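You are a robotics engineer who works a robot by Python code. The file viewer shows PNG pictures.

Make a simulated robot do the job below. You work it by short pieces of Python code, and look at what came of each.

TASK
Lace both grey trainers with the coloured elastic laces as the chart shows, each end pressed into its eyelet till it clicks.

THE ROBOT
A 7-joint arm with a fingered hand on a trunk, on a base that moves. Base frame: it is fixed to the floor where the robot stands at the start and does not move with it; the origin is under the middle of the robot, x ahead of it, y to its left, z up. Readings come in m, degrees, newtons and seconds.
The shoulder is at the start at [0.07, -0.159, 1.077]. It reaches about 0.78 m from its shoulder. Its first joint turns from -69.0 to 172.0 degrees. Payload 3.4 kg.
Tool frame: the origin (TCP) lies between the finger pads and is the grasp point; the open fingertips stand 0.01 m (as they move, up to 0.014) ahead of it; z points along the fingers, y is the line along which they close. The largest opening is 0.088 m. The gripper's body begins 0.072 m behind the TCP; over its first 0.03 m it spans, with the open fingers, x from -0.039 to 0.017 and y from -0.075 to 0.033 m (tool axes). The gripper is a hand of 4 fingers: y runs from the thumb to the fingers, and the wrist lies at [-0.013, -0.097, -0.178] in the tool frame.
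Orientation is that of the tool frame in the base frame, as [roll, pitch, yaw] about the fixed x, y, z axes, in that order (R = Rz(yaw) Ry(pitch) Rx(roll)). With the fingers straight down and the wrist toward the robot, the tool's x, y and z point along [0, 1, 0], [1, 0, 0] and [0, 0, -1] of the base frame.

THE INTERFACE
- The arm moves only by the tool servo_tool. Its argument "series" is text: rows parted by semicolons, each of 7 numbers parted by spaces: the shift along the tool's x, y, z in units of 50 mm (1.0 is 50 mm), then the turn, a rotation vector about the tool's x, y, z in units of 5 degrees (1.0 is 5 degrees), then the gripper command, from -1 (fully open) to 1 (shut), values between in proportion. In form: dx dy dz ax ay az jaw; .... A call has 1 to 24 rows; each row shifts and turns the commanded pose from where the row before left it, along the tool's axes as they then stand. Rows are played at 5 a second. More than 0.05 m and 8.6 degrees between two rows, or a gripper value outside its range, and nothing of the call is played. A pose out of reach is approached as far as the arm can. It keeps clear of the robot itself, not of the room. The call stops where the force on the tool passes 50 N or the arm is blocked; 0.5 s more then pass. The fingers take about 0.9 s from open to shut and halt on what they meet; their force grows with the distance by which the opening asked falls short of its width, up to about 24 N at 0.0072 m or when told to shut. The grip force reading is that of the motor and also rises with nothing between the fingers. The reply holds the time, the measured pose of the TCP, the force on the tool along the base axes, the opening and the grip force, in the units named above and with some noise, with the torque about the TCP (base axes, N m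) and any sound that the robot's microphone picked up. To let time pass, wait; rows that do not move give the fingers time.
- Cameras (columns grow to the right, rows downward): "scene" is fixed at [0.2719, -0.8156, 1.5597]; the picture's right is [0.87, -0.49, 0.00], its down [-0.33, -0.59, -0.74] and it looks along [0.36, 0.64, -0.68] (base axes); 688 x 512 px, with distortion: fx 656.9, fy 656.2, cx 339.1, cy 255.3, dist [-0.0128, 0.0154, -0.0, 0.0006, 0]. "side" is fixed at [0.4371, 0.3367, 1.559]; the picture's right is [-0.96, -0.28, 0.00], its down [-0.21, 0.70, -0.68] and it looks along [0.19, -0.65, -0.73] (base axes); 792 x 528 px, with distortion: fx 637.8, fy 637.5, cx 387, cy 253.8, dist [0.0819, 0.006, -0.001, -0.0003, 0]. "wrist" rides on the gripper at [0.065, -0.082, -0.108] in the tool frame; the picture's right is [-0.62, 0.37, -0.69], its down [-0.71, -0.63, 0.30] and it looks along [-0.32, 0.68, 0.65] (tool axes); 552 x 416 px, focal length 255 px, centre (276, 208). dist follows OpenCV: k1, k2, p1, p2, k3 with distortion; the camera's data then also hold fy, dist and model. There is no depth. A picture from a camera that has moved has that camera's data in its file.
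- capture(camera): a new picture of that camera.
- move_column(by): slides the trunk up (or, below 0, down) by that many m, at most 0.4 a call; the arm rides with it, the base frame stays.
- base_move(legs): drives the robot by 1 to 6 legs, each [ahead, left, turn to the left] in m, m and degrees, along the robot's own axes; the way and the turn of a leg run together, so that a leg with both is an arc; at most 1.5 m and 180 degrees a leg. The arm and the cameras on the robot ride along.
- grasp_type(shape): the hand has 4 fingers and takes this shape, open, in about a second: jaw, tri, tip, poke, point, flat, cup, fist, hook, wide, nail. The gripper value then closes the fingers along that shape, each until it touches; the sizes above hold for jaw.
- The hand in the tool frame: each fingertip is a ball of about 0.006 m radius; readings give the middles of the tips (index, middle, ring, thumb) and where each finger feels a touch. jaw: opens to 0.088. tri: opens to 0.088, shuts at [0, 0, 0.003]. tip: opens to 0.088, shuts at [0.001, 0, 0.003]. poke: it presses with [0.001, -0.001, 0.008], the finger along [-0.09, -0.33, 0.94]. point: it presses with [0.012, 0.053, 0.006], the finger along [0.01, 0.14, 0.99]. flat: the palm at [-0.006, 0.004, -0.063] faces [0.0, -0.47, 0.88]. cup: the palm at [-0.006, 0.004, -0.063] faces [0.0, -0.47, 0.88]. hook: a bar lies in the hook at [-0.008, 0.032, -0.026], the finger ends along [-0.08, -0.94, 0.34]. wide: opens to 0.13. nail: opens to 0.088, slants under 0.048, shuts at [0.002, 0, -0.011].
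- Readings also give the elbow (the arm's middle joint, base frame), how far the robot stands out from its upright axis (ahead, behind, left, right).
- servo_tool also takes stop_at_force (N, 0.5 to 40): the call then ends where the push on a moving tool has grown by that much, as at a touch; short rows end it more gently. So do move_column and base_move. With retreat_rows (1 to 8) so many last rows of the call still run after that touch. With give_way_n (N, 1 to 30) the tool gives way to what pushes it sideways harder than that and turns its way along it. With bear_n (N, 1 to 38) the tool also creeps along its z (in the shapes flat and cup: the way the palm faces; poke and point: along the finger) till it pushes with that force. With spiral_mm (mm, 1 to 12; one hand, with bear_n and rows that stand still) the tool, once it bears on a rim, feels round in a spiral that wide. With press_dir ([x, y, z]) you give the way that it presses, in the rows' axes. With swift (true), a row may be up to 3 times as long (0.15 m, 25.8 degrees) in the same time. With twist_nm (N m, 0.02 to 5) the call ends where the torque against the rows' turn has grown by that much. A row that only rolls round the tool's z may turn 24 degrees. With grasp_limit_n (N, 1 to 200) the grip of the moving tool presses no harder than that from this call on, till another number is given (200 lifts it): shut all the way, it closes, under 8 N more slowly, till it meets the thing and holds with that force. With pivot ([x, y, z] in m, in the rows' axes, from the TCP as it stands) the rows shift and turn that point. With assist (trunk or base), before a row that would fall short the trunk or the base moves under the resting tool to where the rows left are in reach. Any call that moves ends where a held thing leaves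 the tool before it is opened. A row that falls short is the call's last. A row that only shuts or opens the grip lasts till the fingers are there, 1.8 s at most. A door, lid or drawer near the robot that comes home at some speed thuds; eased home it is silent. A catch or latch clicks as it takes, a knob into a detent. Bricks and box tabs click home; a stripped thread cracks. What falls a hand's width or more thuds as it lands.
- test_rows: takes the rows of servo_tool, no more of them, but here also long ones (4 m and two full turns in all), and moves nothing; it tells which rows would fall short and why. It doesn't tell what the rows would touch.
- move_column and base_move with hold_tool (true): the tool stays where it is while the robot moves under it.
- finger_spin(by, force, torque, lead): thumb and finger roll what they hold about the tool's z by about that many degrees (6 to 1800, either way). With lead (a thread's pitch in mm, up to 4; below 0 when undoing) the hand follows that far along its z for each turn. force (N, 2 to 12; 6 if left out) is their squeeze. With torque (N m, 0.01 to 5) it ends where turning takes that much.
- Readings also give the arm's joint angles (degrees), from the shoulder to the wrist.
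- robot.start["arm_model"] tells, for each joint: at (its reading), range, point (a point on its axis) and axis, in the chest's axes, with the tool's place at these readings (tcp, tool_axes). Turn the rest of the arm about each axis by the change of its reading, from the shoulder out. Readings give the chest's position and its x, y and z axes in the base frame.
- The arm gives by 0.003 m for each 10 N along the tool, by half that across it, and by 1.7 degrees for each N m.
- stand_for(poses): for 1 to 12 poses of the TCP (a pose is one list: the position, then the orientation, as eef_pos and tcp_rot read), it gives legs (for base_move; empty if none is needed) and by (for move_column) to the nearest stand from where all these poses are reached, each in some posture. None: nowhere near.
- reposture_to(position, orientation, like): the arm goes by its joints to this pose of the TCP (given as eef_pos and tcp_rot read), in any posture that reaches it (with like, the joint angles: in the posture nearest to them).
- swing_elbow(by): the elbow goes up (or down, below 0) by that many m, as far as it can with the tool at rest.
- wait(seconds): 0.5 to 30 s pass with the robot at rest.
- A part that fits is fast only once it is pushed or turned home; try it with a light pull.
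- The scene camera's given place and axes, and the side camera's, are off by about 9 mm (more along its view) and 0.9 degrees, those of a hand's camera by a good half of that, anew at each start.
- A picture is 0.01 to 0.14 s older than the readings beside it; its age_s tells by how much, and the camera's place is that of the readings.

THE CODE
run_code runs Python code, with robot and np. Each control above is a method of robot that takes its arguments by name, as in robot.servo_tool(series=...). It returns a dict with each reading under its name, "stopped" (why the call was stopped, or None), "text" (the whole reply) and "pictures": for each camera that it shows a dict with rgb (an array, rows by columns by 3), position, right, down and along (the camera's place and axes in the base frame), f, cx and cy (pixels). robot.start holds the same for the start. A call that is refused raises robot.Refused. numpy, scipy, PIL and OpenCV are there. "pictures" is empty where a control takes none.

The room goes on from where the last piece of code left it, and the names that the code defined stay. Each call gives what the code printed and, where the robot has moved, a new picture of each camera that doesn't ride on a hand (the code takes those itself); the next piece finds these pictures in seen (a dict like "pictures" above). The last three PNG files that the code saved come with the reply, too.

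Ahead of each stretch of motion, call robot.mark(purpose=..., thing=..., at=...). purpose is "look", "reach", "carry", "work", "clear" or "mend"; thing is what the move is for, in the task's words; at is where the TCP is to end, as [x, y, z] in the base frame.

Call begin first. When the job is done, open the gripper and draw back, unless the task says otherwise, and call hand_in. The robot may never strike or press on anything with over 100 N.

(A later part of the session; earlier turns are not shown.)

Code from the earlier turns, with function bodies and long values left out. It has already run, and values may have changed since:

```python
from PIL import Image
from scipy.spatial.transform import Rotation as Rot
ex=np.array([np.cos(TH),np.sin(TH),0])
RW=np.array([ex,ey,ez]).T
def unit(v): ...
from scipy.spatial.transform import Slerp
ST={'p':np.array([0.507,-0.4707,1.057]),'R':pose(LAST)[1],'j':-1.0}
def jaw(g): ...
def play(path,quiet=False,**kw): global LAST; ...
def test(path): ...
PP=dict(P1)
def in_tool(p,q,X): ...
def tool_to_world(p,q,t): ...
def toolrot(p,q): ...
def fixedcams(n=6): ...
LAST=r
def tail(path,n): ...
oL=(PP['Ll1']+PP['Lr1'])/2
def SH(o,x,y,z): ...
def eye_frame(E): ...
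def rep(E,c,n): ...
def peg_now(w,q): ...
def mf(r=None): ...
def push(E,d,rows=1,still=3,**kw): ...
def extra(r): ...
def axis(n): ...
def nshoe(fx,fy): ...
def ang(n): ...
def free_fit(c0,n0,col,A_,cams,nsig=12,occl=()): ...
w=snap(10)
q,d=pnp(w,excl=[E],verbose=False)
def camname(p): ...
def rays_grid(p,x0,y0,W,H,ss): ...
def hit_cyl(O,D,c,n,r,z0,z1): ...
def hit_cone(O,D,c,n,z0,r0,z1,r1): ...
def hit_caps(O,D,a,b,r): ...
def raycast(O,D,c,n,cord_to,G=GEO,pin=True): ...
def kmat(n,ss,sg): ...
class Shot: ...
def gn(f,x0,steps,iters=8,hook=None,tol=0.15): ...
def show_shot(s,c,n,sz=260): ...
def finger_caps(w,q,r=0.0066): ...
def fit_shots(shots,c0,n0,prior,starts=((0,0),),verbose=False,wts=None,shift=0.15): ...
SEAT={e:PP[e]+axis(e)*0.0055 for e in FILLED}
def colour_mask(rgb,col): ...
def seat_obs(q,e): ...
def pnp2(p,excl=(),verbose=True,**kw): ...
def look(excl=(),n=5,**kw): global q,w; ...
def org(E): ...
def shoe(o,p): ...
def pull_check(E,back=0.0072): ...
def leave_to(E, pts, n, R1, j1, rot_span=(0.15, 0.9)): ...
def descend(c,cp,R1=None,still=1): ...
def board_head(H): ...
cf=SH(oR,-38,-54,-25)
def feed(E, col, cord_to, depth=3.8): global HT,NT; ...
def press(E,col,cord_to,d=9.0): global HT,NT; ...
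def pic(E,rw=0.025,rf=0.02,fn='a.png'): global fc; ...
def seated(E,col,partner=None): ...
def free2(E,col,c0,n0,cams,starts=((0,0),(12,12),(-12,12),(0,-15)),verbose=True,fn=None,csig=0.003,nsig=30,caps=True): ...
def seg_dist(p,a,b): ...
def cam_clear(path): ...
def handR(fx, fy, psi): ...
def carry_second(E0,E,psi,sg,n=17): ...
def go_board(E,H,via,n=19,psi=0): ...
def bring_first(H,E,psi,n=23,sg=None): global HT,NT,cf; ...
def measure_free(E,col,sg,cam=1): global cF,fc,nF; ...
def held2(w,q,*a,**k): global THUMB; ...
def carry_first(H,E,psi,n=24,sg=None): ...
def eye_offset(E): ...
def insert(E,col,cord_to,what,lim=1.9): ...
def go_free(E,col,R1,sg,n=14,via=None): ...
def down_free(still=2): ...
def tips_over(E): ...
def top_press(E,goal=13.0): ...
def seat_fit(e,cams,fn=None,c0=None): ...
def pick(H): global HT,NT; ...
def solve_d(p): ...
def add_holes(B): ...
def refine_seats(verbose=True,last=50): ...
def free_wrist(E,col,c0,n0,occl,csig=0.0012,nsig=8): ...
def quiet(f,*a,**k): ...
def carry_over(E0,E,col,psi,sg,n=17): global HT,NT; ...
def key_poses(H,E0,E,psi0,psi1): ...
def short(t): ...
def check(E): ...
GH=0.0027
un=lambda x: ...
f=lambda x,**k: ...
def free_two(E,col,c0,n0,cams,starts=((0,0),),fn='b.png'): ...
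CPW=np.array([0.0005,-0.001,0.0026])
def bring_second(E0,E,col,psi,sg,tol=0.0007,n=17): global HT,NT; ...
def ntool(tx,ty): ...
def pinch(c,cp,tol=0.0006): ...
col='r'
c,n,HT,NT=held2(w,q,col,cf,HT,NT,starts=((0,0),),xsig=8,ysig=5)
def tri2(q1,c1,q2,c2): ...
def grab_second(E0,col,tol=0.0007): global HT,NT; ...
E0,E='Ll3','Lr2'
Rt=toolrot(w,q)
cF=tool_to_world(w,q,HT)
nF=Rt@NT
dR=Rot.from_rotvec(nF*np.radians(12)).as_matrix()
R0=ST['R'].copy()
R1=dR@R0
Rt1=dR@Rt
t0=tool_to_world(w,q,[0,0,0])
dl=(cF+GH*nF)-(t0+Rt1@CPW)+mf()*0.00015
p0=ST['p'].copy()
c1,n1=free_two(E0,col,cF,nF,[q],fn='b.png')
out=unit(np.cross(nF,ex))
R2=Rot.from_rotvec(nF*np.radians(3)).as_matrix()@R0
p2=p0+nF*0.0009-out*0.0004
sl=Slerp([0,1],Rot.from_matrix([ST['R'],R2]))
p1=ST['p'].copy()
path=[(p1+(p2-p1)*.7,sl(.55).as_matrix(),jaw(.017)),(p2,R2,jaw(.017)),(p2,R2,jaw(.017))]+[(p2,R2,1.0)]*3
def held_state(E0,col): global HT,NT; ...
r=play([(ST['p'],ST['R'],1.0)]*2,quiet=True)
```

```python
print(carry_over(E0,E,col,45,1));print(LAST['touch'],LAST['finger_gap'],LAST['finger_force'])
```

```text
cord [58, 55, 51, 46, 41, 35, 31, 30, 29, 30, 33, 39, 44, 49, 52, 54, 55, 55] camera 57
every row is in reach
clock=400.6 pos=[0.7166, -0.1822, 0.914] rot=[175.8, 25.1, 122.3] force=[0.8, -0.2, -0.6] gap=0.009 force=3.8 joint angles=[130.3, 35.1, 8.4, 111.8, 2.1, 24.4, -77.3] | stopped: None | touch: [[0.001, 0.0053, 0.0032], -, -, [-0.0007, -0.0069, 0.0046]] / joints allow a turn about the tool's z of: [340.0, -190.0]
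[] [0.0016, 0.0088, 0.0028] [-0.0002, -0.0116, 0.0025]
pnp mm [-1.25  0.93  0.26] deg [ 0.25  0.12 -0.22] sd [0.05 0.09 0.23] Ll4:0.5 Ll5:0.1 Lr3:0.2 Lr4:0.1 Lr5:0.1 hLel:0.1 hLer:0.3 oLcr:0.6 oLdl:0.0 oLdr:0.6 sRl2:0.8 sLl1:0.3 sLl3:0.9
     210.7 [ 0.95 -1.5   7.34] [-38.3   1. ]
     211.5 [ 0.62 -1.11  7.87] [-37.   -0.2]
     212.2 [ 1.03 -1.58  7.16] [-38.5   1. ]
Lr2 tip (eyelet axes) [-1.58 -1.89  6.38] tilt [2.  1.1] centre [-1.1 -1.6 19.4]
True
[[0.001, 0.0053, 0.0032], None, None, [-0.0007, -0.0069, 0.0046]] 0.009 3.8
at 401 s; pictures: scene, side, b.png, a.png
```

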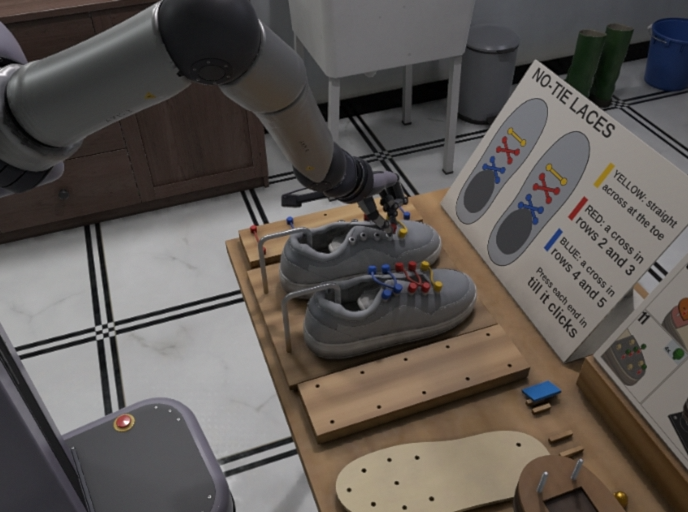

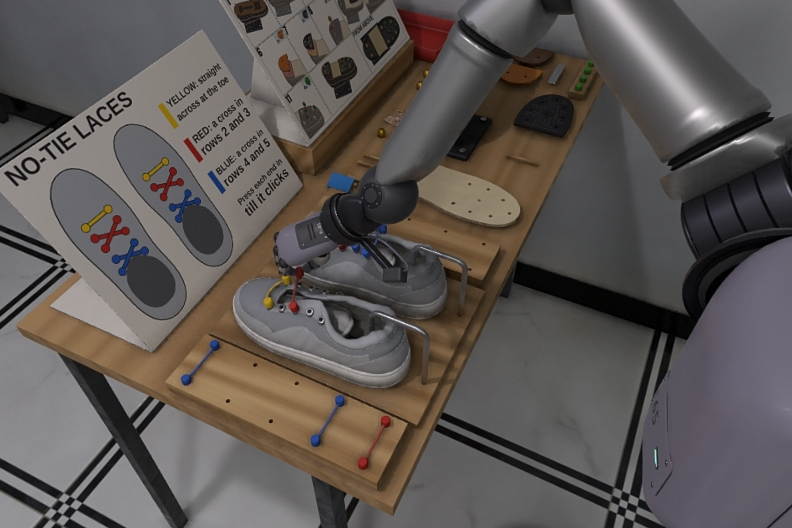

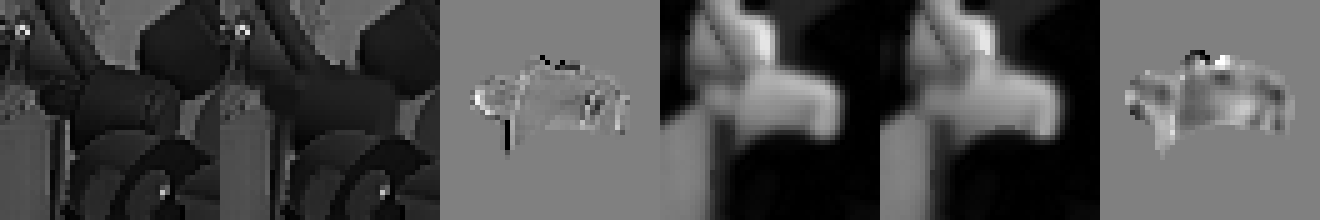

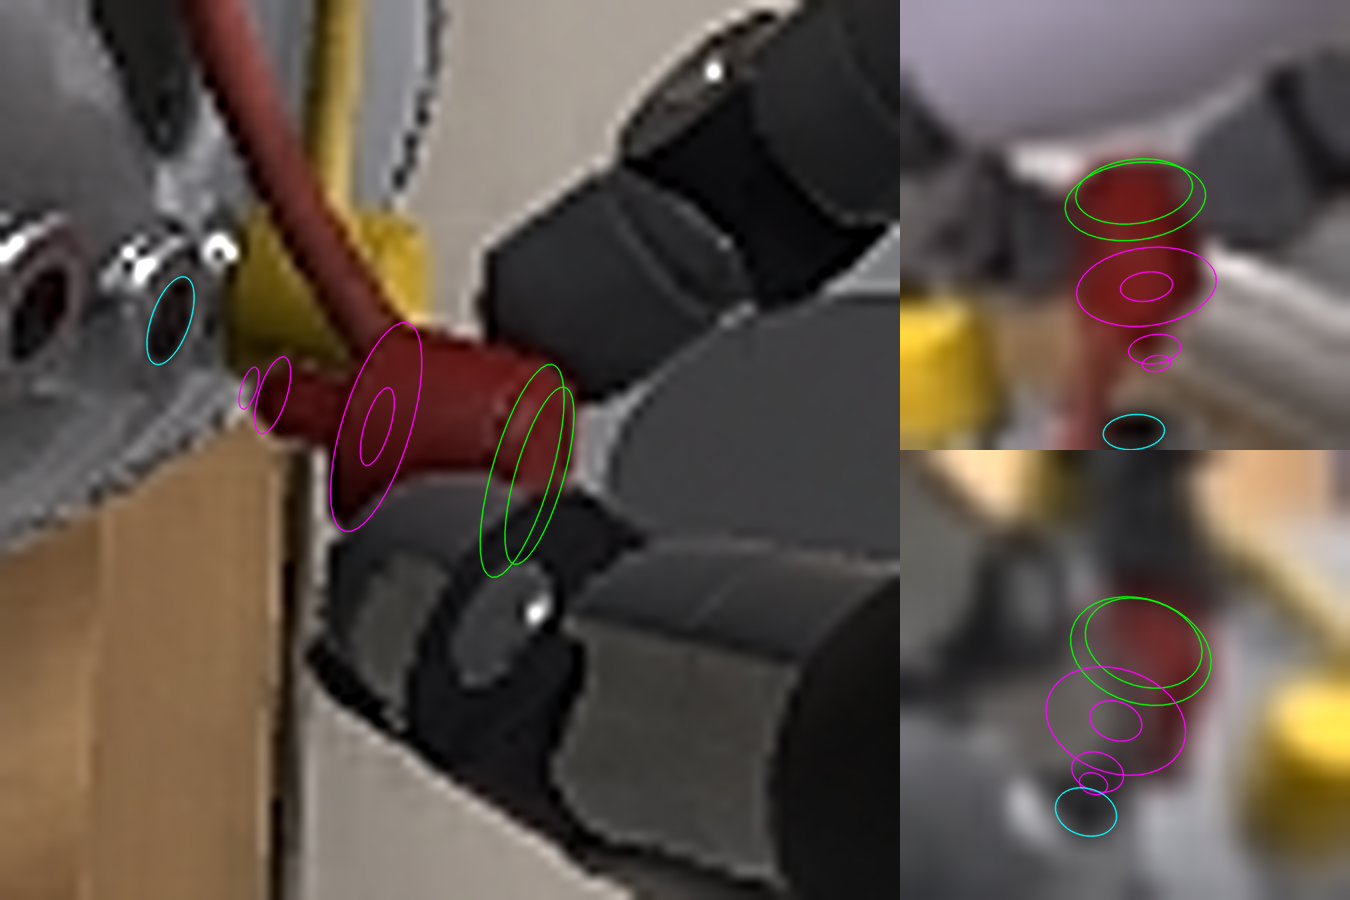

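```python
fc=fixedcams(8)
c,n_,HT2,NT2=held2(w,q,col,SEAT[E0],HT,NT,fixed=[fc[0]],fn='b.png',ysig=10);rep(E,c,n_)
```

```text
     240.5 [ 0.72 -1.17  7.79] [-37.6   0.5]
     240.7 [ 0.67 -1.15  7.81] [-37.9   0.6]
     241.5 [ 0.77 -1.26  7.67] [-38.3   0.8]
Lr2 tip (eyelet axes) [-0.84 -2.04  6.16] tilt [1.1 1.3] centre [-0.6 -1.7 19.2]
at 401 s; pictures: b.png
```

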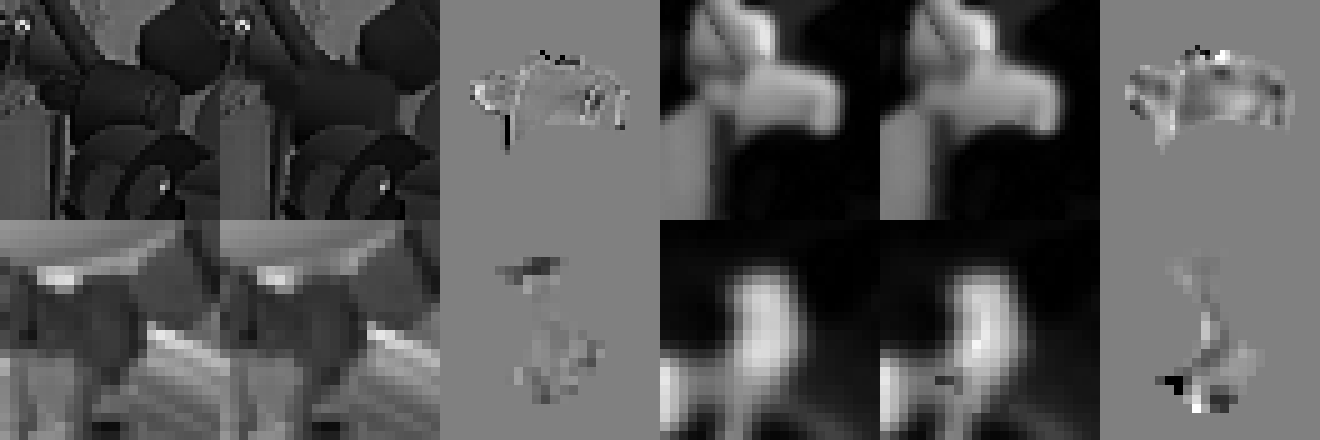

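```python
HT,NT=HT2,NT2
robot.mark(purpose='work',thing='red lace, second end into left shoe eyelet r2',at=list(PP[E]+axis(E)*0.010))
print(feed(E,col,SEAT[E0],depth=4.5));print(LAST['touch'],LAST['finger_gap'],LAST['finger_force']);pic(E)
```

```text
Lr2 tip (eyelet axes) [-0.02  0.44  0.51] tilt [ 0.1 -0.1] centre [ 0.   0.4 13.5]
F [0.2  0.41 2.41] 7.8 0.0097 None [] [0.0006, 0.0083, 0.0032] [-0.0002, -0.0116, 0.0025]
     260.0 [-0.1  -0.67  7.57] [-35.2  -7.3]
Lr2 tip (eyelet axes) [ 1.93  0.24 -2.68] tilt [-7.1 -4.1] centre [ 0.3 -0.7 10.2]
False
[[0.0001, 0.0058, 0.0027], None, None, [-0.0011, -0.0062, 0.0036]] 0.0097 7.8
at 403 s; pictures: scene, side, a.png
```

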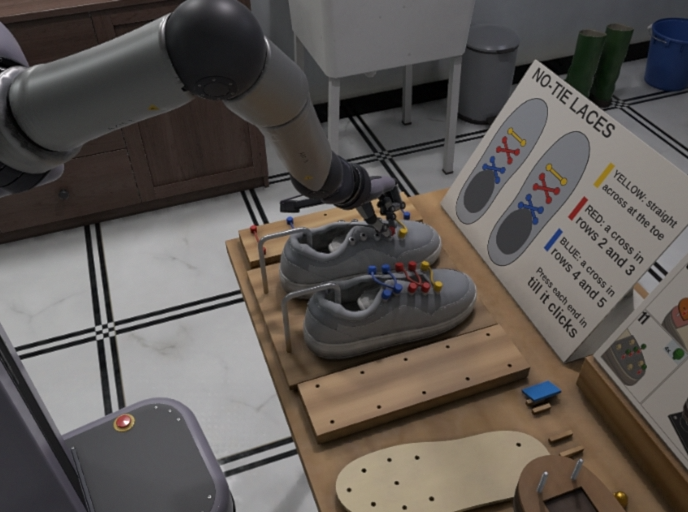

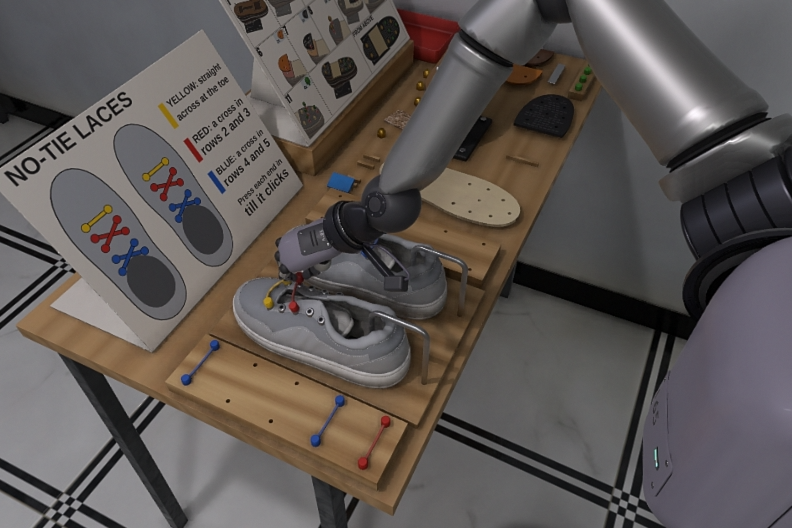

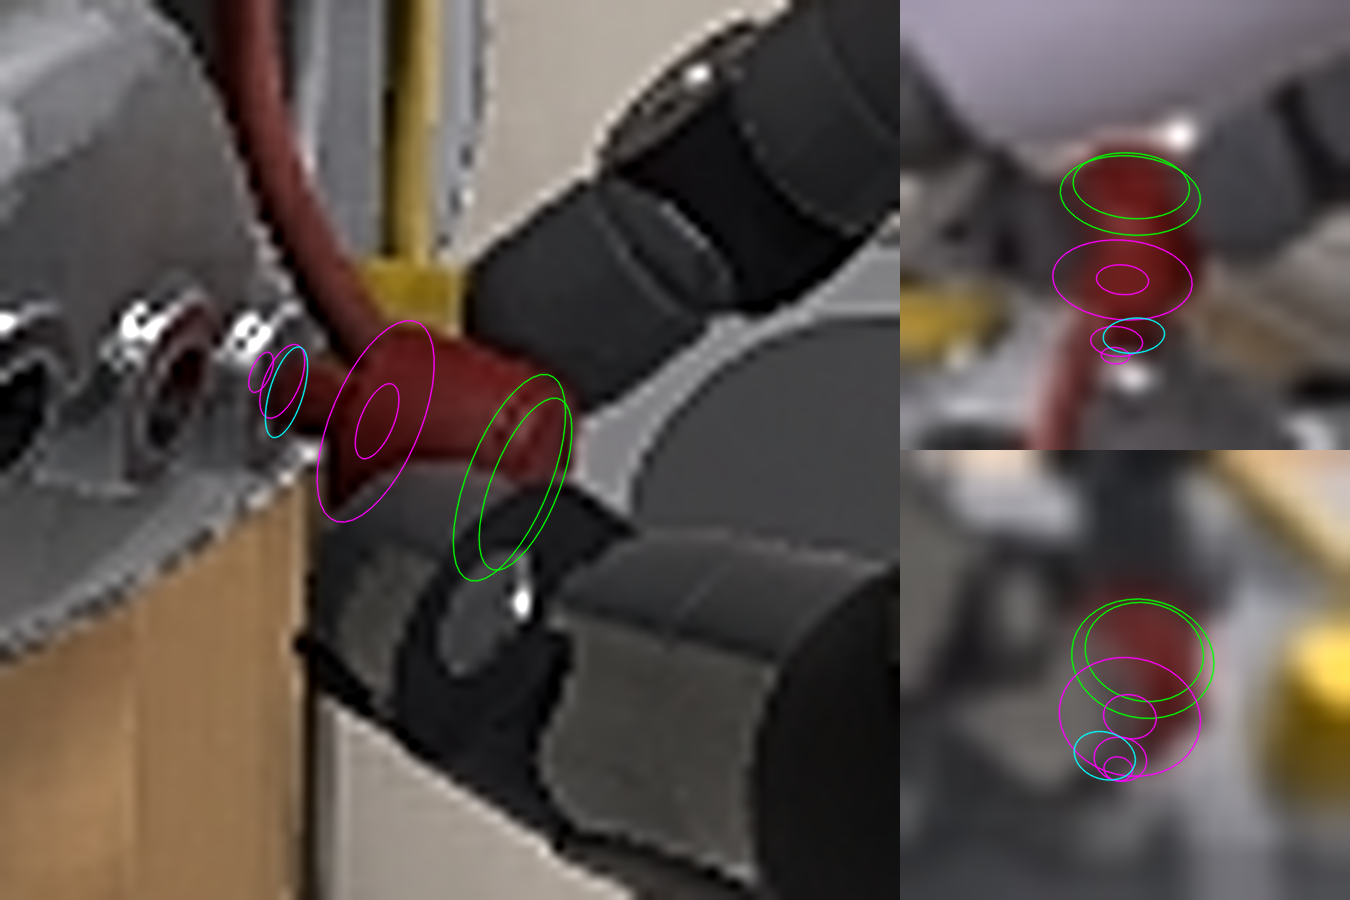

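```python
def step(E,col,cord_to,d,lat=None,**kw):
    global HT,NT
    c,n=peg_now(w,q);cc=(c-PP[E])@eye_frame(E)*1000;lat=[-cc[0]*.5,-cc[1]*.5] if lat is None else lat
    r=push(E,[lat[0],lat[1],-d],rows=max(1,int(d/2.0)),still=2,**kw);ok=any('snap' in l for l in extra(r));print(extra(r),r['fingertips'][0],r['fingertips'][3])
    look(excl=[E],n=5,verbose=False);c,n,HT,NT=held2(w,q,col,cord_to,HT,NT,starts=((0,0),),xsig=6,ysig=4);rep(E,c,n)
    ft=np.array(LAST['fingertips']);mid=(ft[0]+ft[3])/2;print('offset',round((HT-mid)@unit(np.cross(NT,[0,1,0]))*1000,2),'height of pinch',round((mid-HT)@NT*1000,2))
    return ok
NT=NT2.copy()
print(step(E,col,SEAT[E0],4.0));pic(E)
```

```text
push [-0.17  0.35 -4.  ] F [0.63 1.45 6.06] grip 7.6 0.0106 None ['touch: [[0.0007, 0.0049, 0.0027], -, -, [-0.0013, -0.0066, 0.0018]]']
[] [0.0006, 0.0083, 0.0032] [-0.0011, -0.0093, 0.0015]
     201.0 [-2.17  0.65  8.51] [-26.7 -10. ]
Lr2 tip (eyelet axes) [ 5.93 -0.9  -4.68] tilt [-14.8   0.1] centre [ 2.6 -0.9  7.9]
offset -4.52 height of pinch 4.74
False
at 404 s; pictures: scene, side, a.png
```

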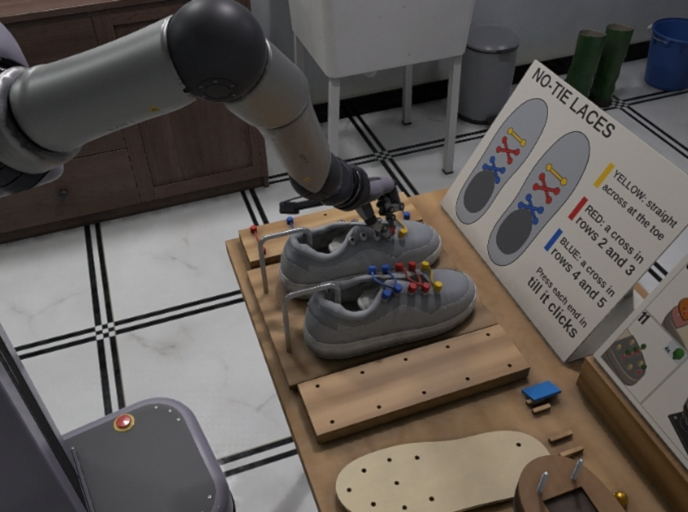

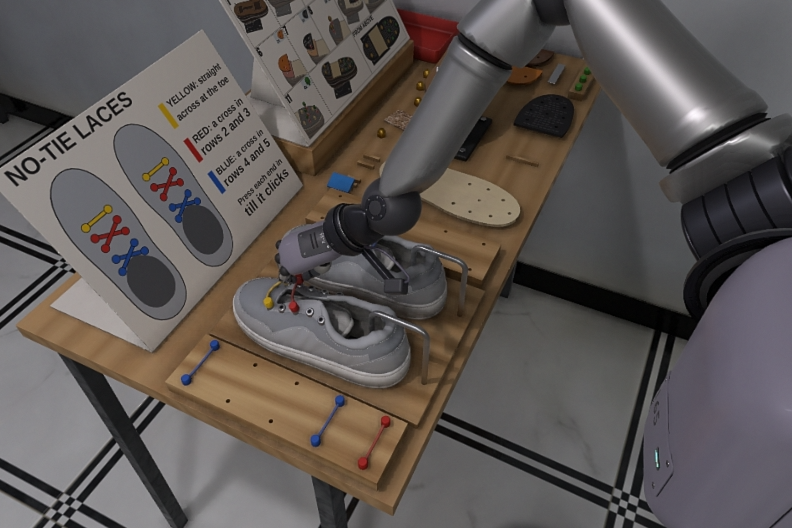

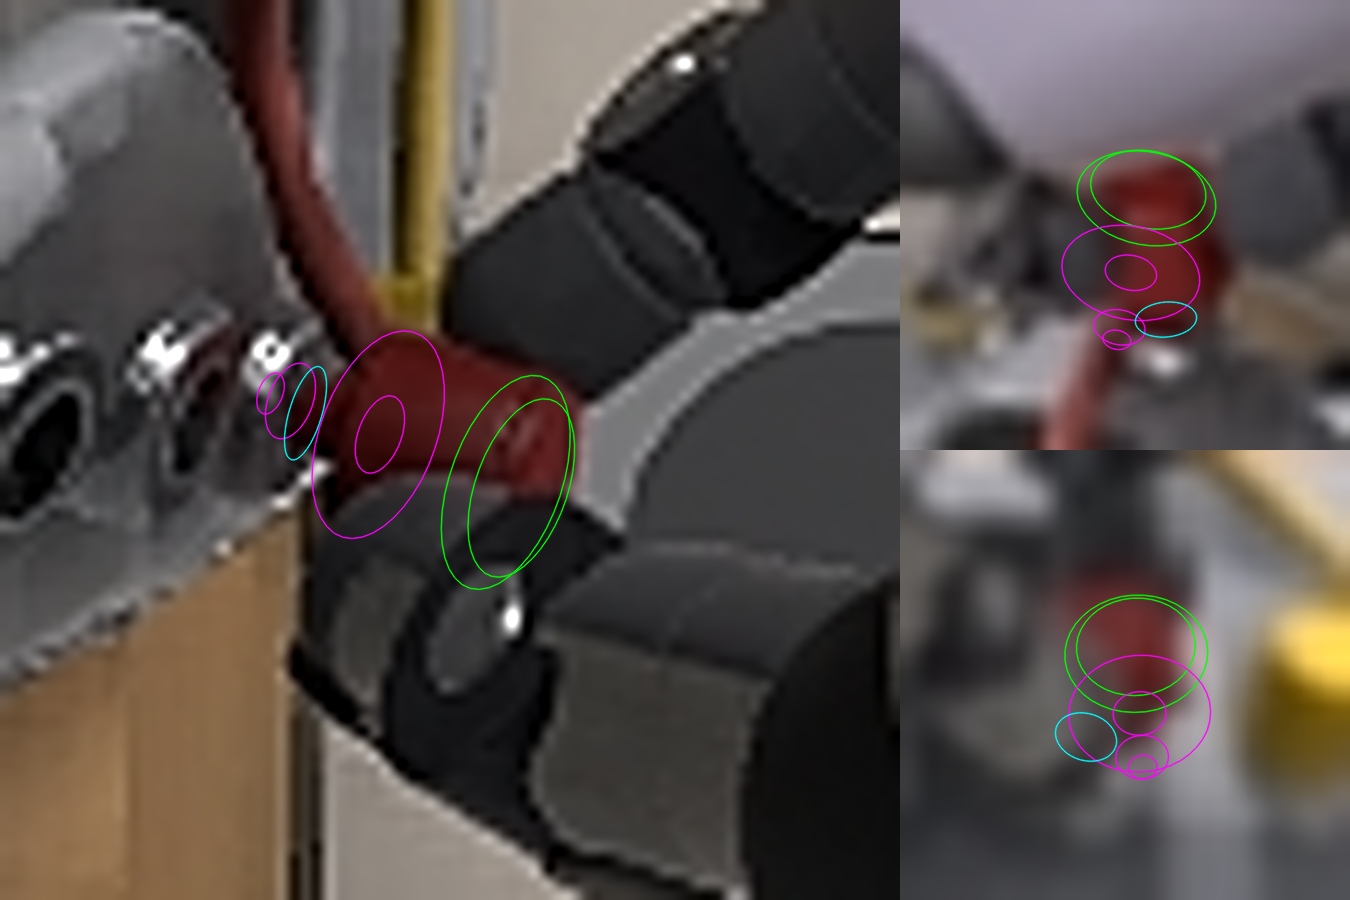

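```python
HT=in_tool(w,q,PP[E]+axis(E)*0.008);NT=toolrot(w,q).T@axis(E);print(np.round(HT*1000,2),np.round(np.degrees(np.arcsin(NT)),1))
r=push(E,[0,0,-3.5],rows=2,still=2);print(extra(r),r['fingertips'][0],r['fingertips'][3])
look(excl=[E],n=5,verbose=False);pic(E)
```

```text
[-0.35 -0.61  6.93] [-37.6   0.7 -52.4]
push [ 0.   0.  -3.5] F [0.37 1.85 6.4 ] grip 7.8 0.0109 None ['touch: [[-0.0001, 0.0051, 0.0032], -, -, [-0.0013, -0.006, 0.0019]]', 'heard: snap']
['heard: snap'] [0.0006, 0.0083, 0.0032] [-0.0011, -0.0093, 0.0015]
at 405 s; pictures: scene, side, a.png
```

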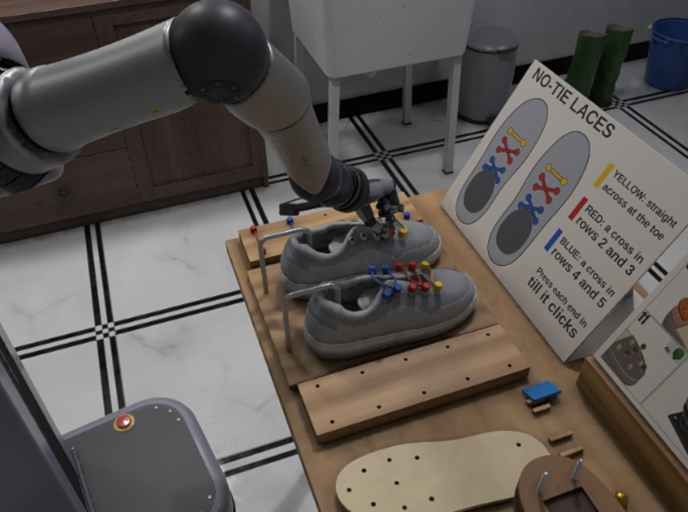

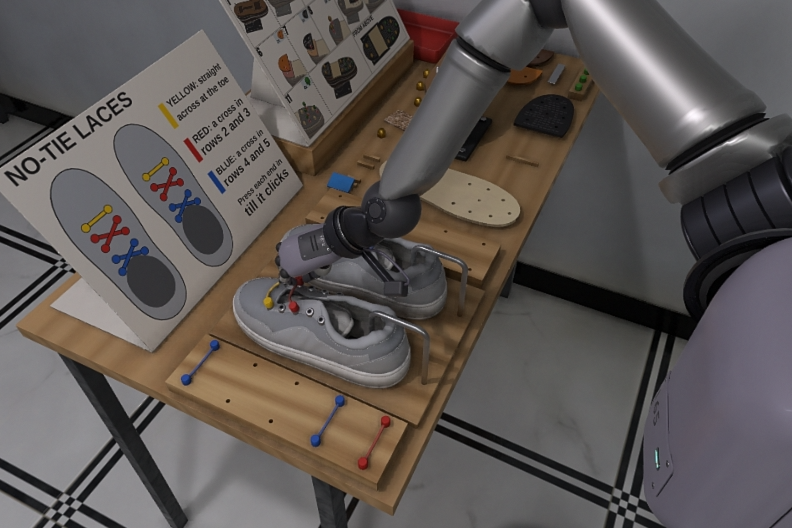

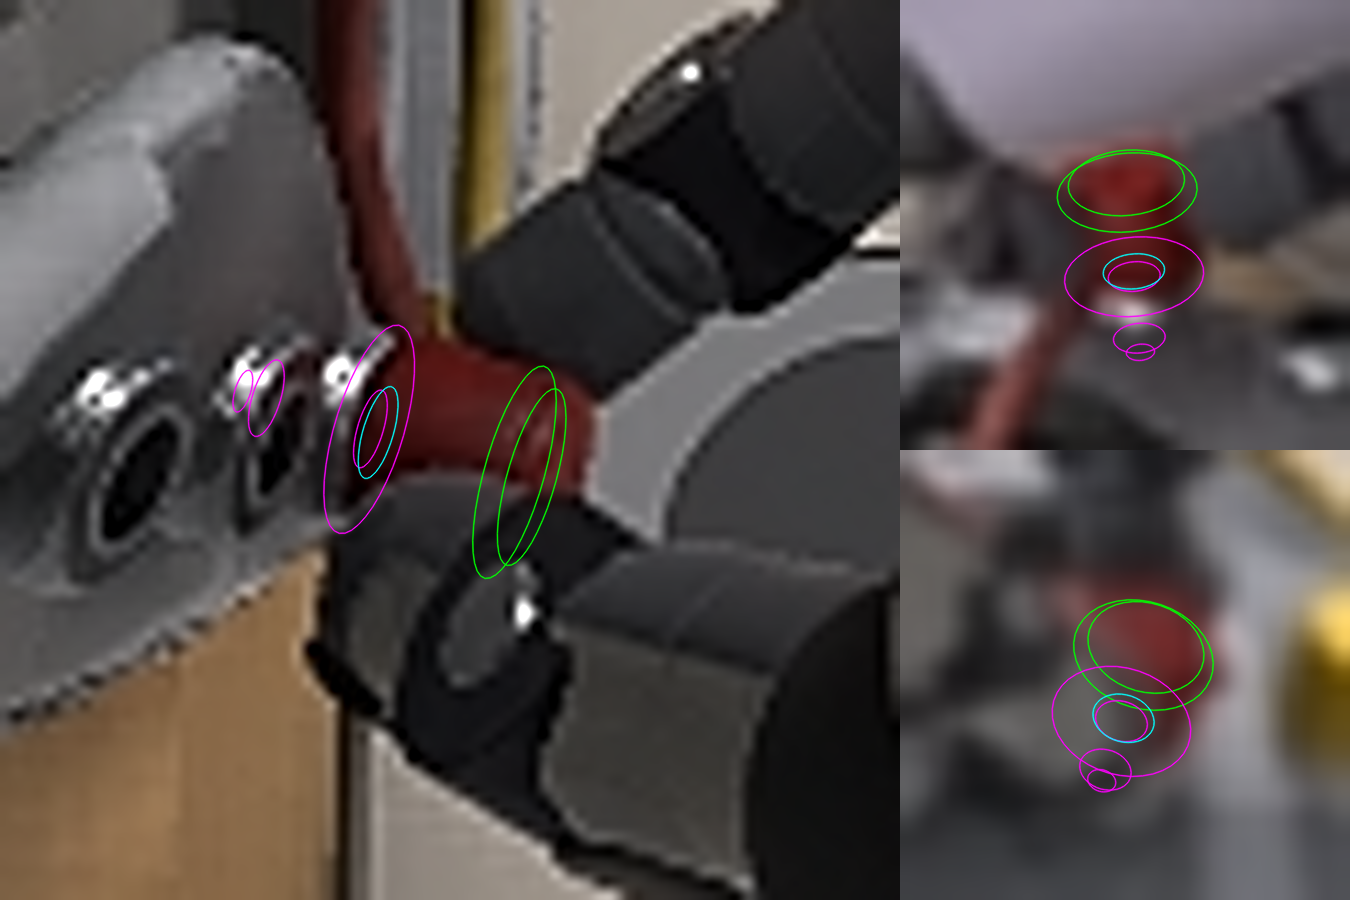

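```python
push(E,[0,0,-1.3],rows=1,still=1)
seated(E,col,E0);okc=check(E);print(okc)
print(shoe(oL,PP['hLal']),shoe(oL,ST['p']))
```

```text
push [ 0.   0.  -1.3] F [-0.8   0.39  6.01] grip 7.7 0.0096 None ['touch: [[-0.0003, 0.0046, 0.0031], -, -, [-0.0011, -0.0057, 0.0028]]']
pull [-0.86  0.44 -2.09] 3.8 None []
True
[-203.8  142.3  -53.8] [-18.9 -20.8  21.4]
at 407 s; pictures: scene, side
```

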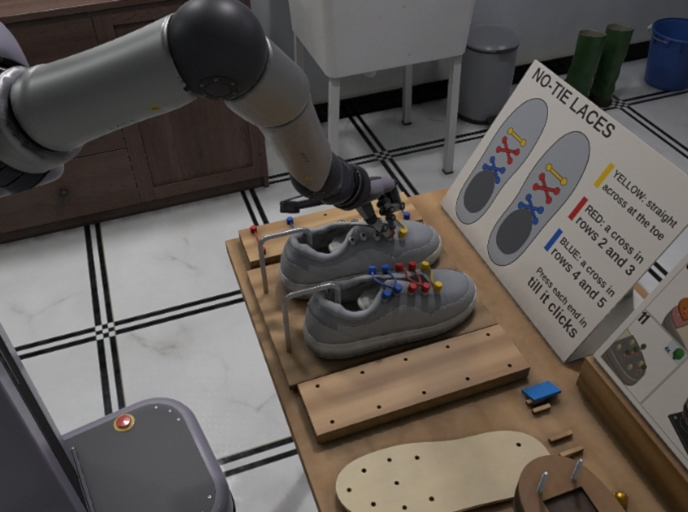

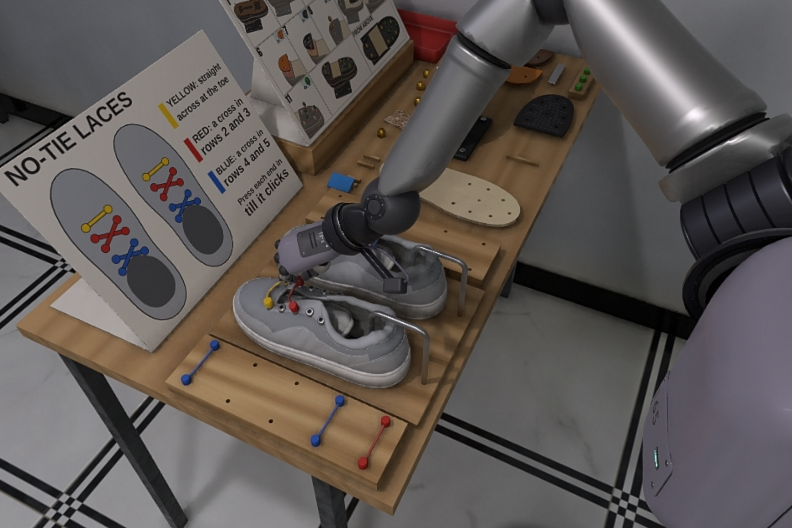

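```python
H='hLal'
ok=go_board(E,H,[SH(oL,-34,8,52),SH(oL,-95,82,46),SH(oL,-185,134,0)],n=21);print(ok)
if ok: r=pick(H)
Image.fromarray(w['rgb'].astype(np.uint8)).resize((1104,832)).save('c.png')
```

```text
every row is in reach camera 43
clock=413.5 pos=[0.5642, 0.016, 0.8502] rot=[179.8, -0.1, 79.6] force=[1.1, 0.3, 0.0] gap=0.0242 force=0.0 joint angles=[110.3, 11.1, 35.2, 128.8, 40.1, 66.6, -33.3] | stopped: None | joints allow a turn about the tool's z of: [260.0, -260.0]
pnp mm [ 0.65 -1.24  0.89] deg [-0.42  0.03  0.12] sd [0.16 0.2  0.62] hLal:0.1 hLbl:0.1 hLel:0.1 oLcl:0.1 oLdl:0.1 oLdr:0.5 oRdr:0.2 sLl1:1.4
True
hLal shift [ 0.32 -0.43] in tool [ 2.24 -1.13 22.53]
to go (tool) [ 2.  -0.1 17. ]
[-0.6  0.2  0.5] None
pnp mm [ 1.36 -2.14  1.54] deg [ 0.21 -0.02  0.15] sd [0.18 0.18 0.79] hLal:0.2 hLbl:0.1 hLel:0.1 hLer:0.5 oLcl:0.1 oLdl:0.1 oLdr:0.4 sLl1:0.2 sLl3:0.7
hLal shift [ 0.14 -0.37] in tool [-0.06 -0.85  5.5 ]
centring by [-0.  0. -0.]
pinch 0.0108 9.0 None [] [0.0008, 0.0093, 0.0028] [-0.0001, -0.01, 0.0019] [[0.0002, 0.0066, 0.003], None, None, [-0.0011, -0.0053, 0.0023]]
pnp mm [ 1.7  -1.92  1.16] deg [ 0.17 -0.04  0.09] sd [0.28 0.31 0.88] hLbl:0.2 hLel:0.1 hLer:0.5 oLcl:0.0 oLdl:0.1 oLdr:0.3 sLl1:0.1 sLl3:0.5
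     156.7 [-1.19  0.1   5.81] [ 0.6 -0.6]
at 417 s; pictures: scene, side, c.png
```

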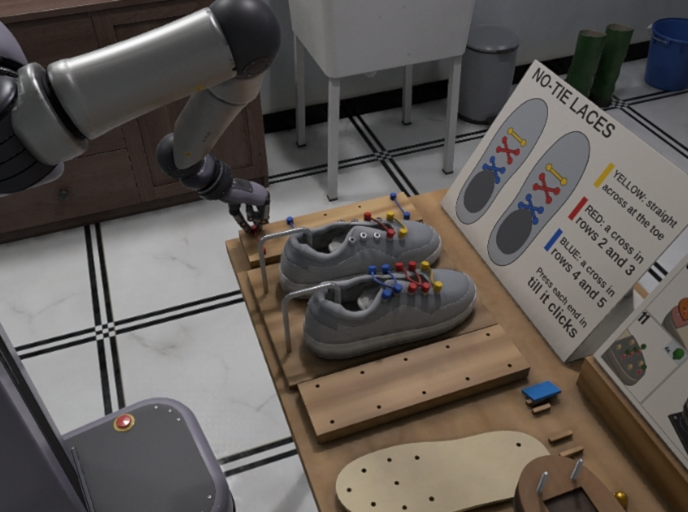

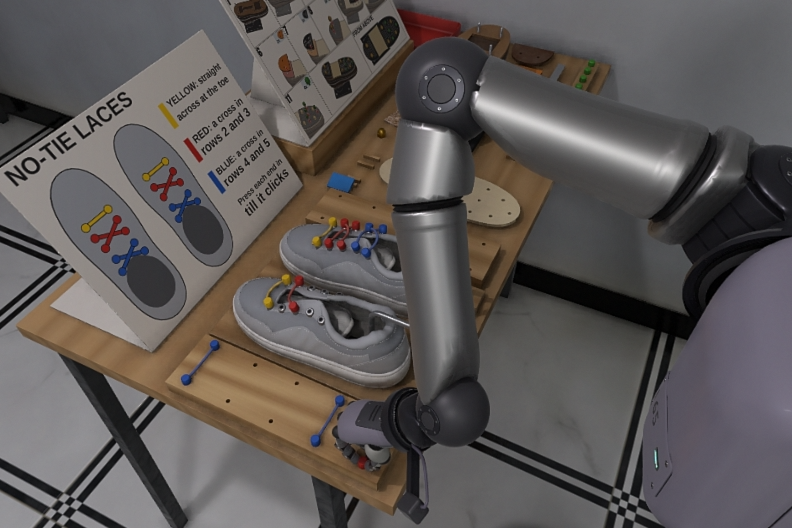

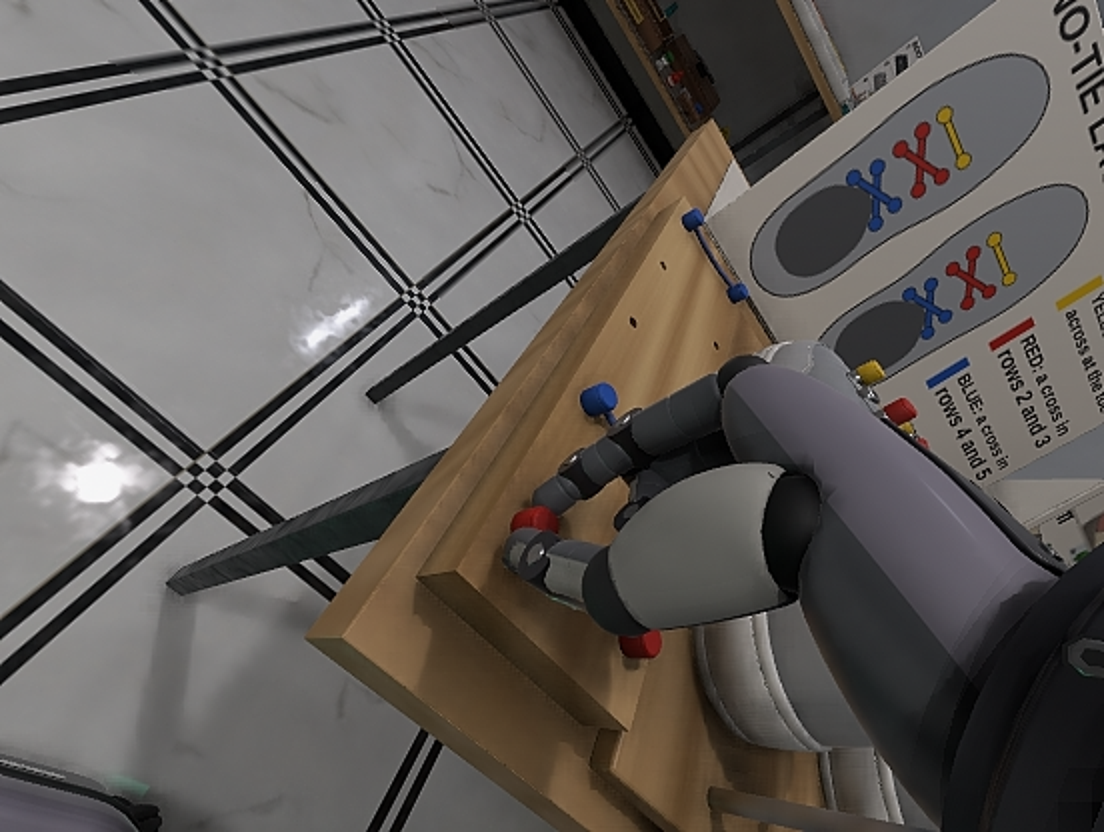

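```python
E,col='Ll2','r'
ok=bring_first(H,E,-48,n=25);print(ok,LAST['touch'],LAST['finger_force'])
if ok: add_holes('L');pic(E)
```

```text
every row is in reach camera 167
clock=422.1 pos=[0.7282, -0.127, 0.9104] rot=[175.0, 12.7, 31.2] force=[0.1, -0.1, 0.0] gap=0.01 force=8.7 joint angles=[112.4, 12.0, 31.9, 84.1, 88.5, 72.9, -60.7] | stopped: None | touch: [[0.0002, 0.0075, 0.0021], -, -, [-0.0007, -0.0041, 0.0024]] / joints allow a turn about the tool's z of: [70.0, -80.0]
clock=422.6 pos=[0.7276, -0.1286, 0.9107] rot=[175.0, 12.7, 31.2] force=[0.1, -0.3, 0.2] gap=0.01 force=9.1 joint angles=[112.4, 12.1, 31.7, 84.3, 88.3, 72.8, -60.5] | stopped: None | touch: [[-0.0006, 0.0068, 0.0028], -, -, [-0.0011, -0.0042, 0.0021]] / joints allow a turn about the tool's z of: [70.0, -80.0]
[] [0.0008, 0.0093, 0.0028] [-0.0001, -0.009, 0.0017]
pnp mm [ 0.06  0.05 -0.04] deg [ 0.13  0.07 -0.02] sd [0.12 0.17 0.31] Ll4:0.5 Ll5:0.1 hLer:0.3 oLdr:0.2 sLl1:0.1 sLr2:0.1
     106.4 [-1.64  0.23  5.61] [-0.9  6.8]
     106.5 [-1.61  0.17  5.56] [-0.7  6.8]
     107.4 [-1.76  0.49  5.79] [-0.4  5.9]
Ll2 tip (eyelet axes) [-1.79  0.43  4.44] tilt [ 3.9 -5.4] centre [-0.9 -0.8 17.3]
True [[-0.0006, 0.0068, 0.0028], None, None, [-0.0011, -0.0042, 0.0021]] 9.1
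at 423 s; pictures: scene, side, b.png, a.png
```

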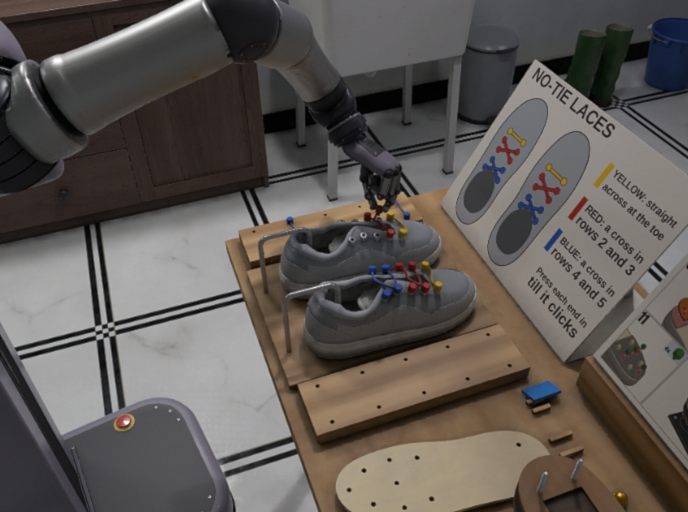

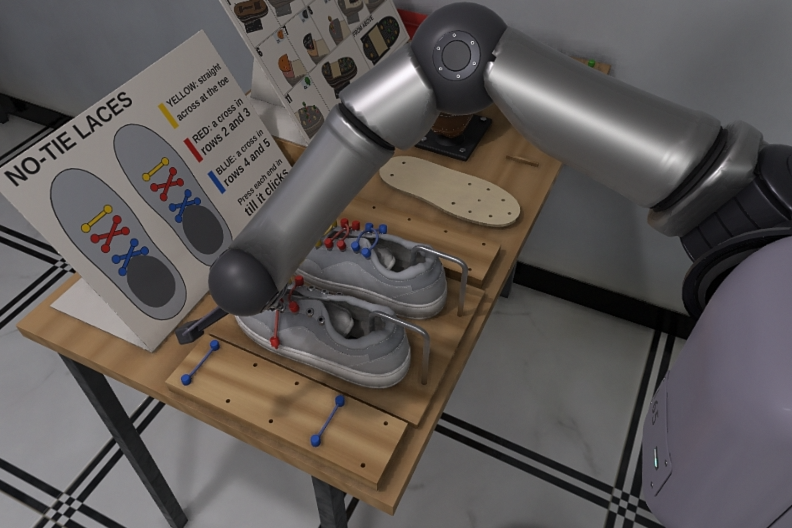

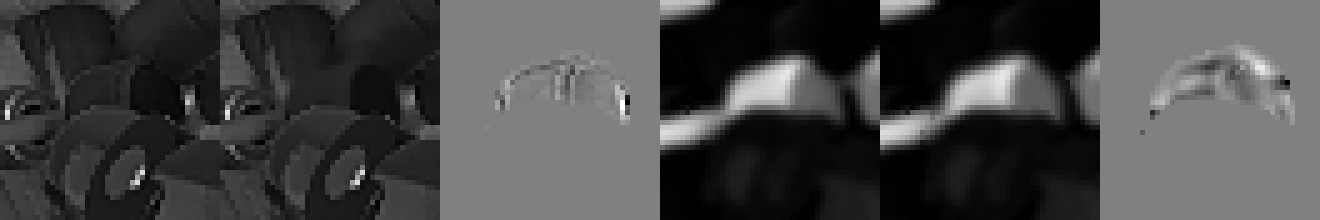

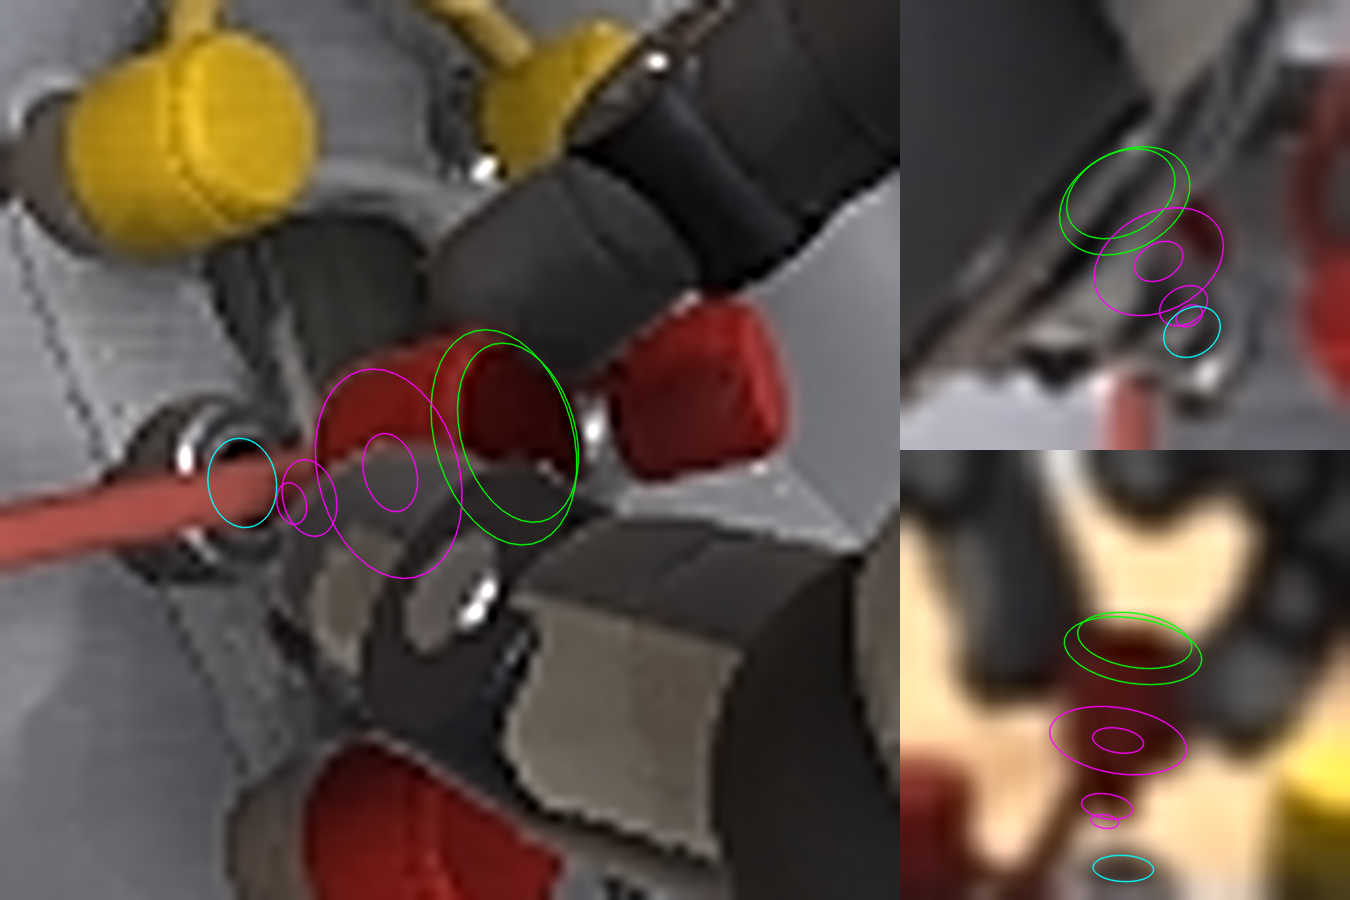

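```python
fc=fixedcams(8)
c,n_,HT,NT=held2(w,q,col,cf,HT,NT,fixed=[fc[1]],fn='b.png');rep(E,c,n_)
robot.mark(purpose='work',thing='red lace, first end into left shoe eyelet l2',at=list(PP[E]+axis(E)*0.010))
print(feed(E,col,cf,depth=4.5));print(LAST['touch'],LAST['finger_gap'],LAST['finger_force']);pic(E)
```

```text
143.4 [-1.73  0.35  5.67] [0.1 6.7]
     144.9 [-1.76  0.37  5.75] [-0.2  6.9]
     181.4 [-1.73  0.28  5.33] [-8.5 10.7]
Ll2 tip (eyelet axes) [-1.92  0.12  4.37] tilt [ 4.6 -4.7] centre [-0.9 -0.9 17.3]
Ll2 tip (eyelet axes) [-0.7  -0.88  2.71] tilt [-0.1 -0.1] centre [-0.7 -0.9 15.7]
F [ 0.39 -0.32  3.23] 8.8 0.01 None [] [0.0009, 0.0082, 0.0027] [-0.0001, -0.009, 0.0017]
     144.5 [-1.24 -0.17  3.88] [ 3.8 -1.9]
Ll2 tip (eyelet axes) [-0.25 -0.08 -0.97] tilt [-3.2  8.6] centre [-1.   1.9 11.9]
False
[[0.0, 0.0063, 0.003], None, None, [0.0003, -0.0055, 0.0014]] 0.01 8.8
at 427 s; pictures: scene, side, b.png, a.png
```

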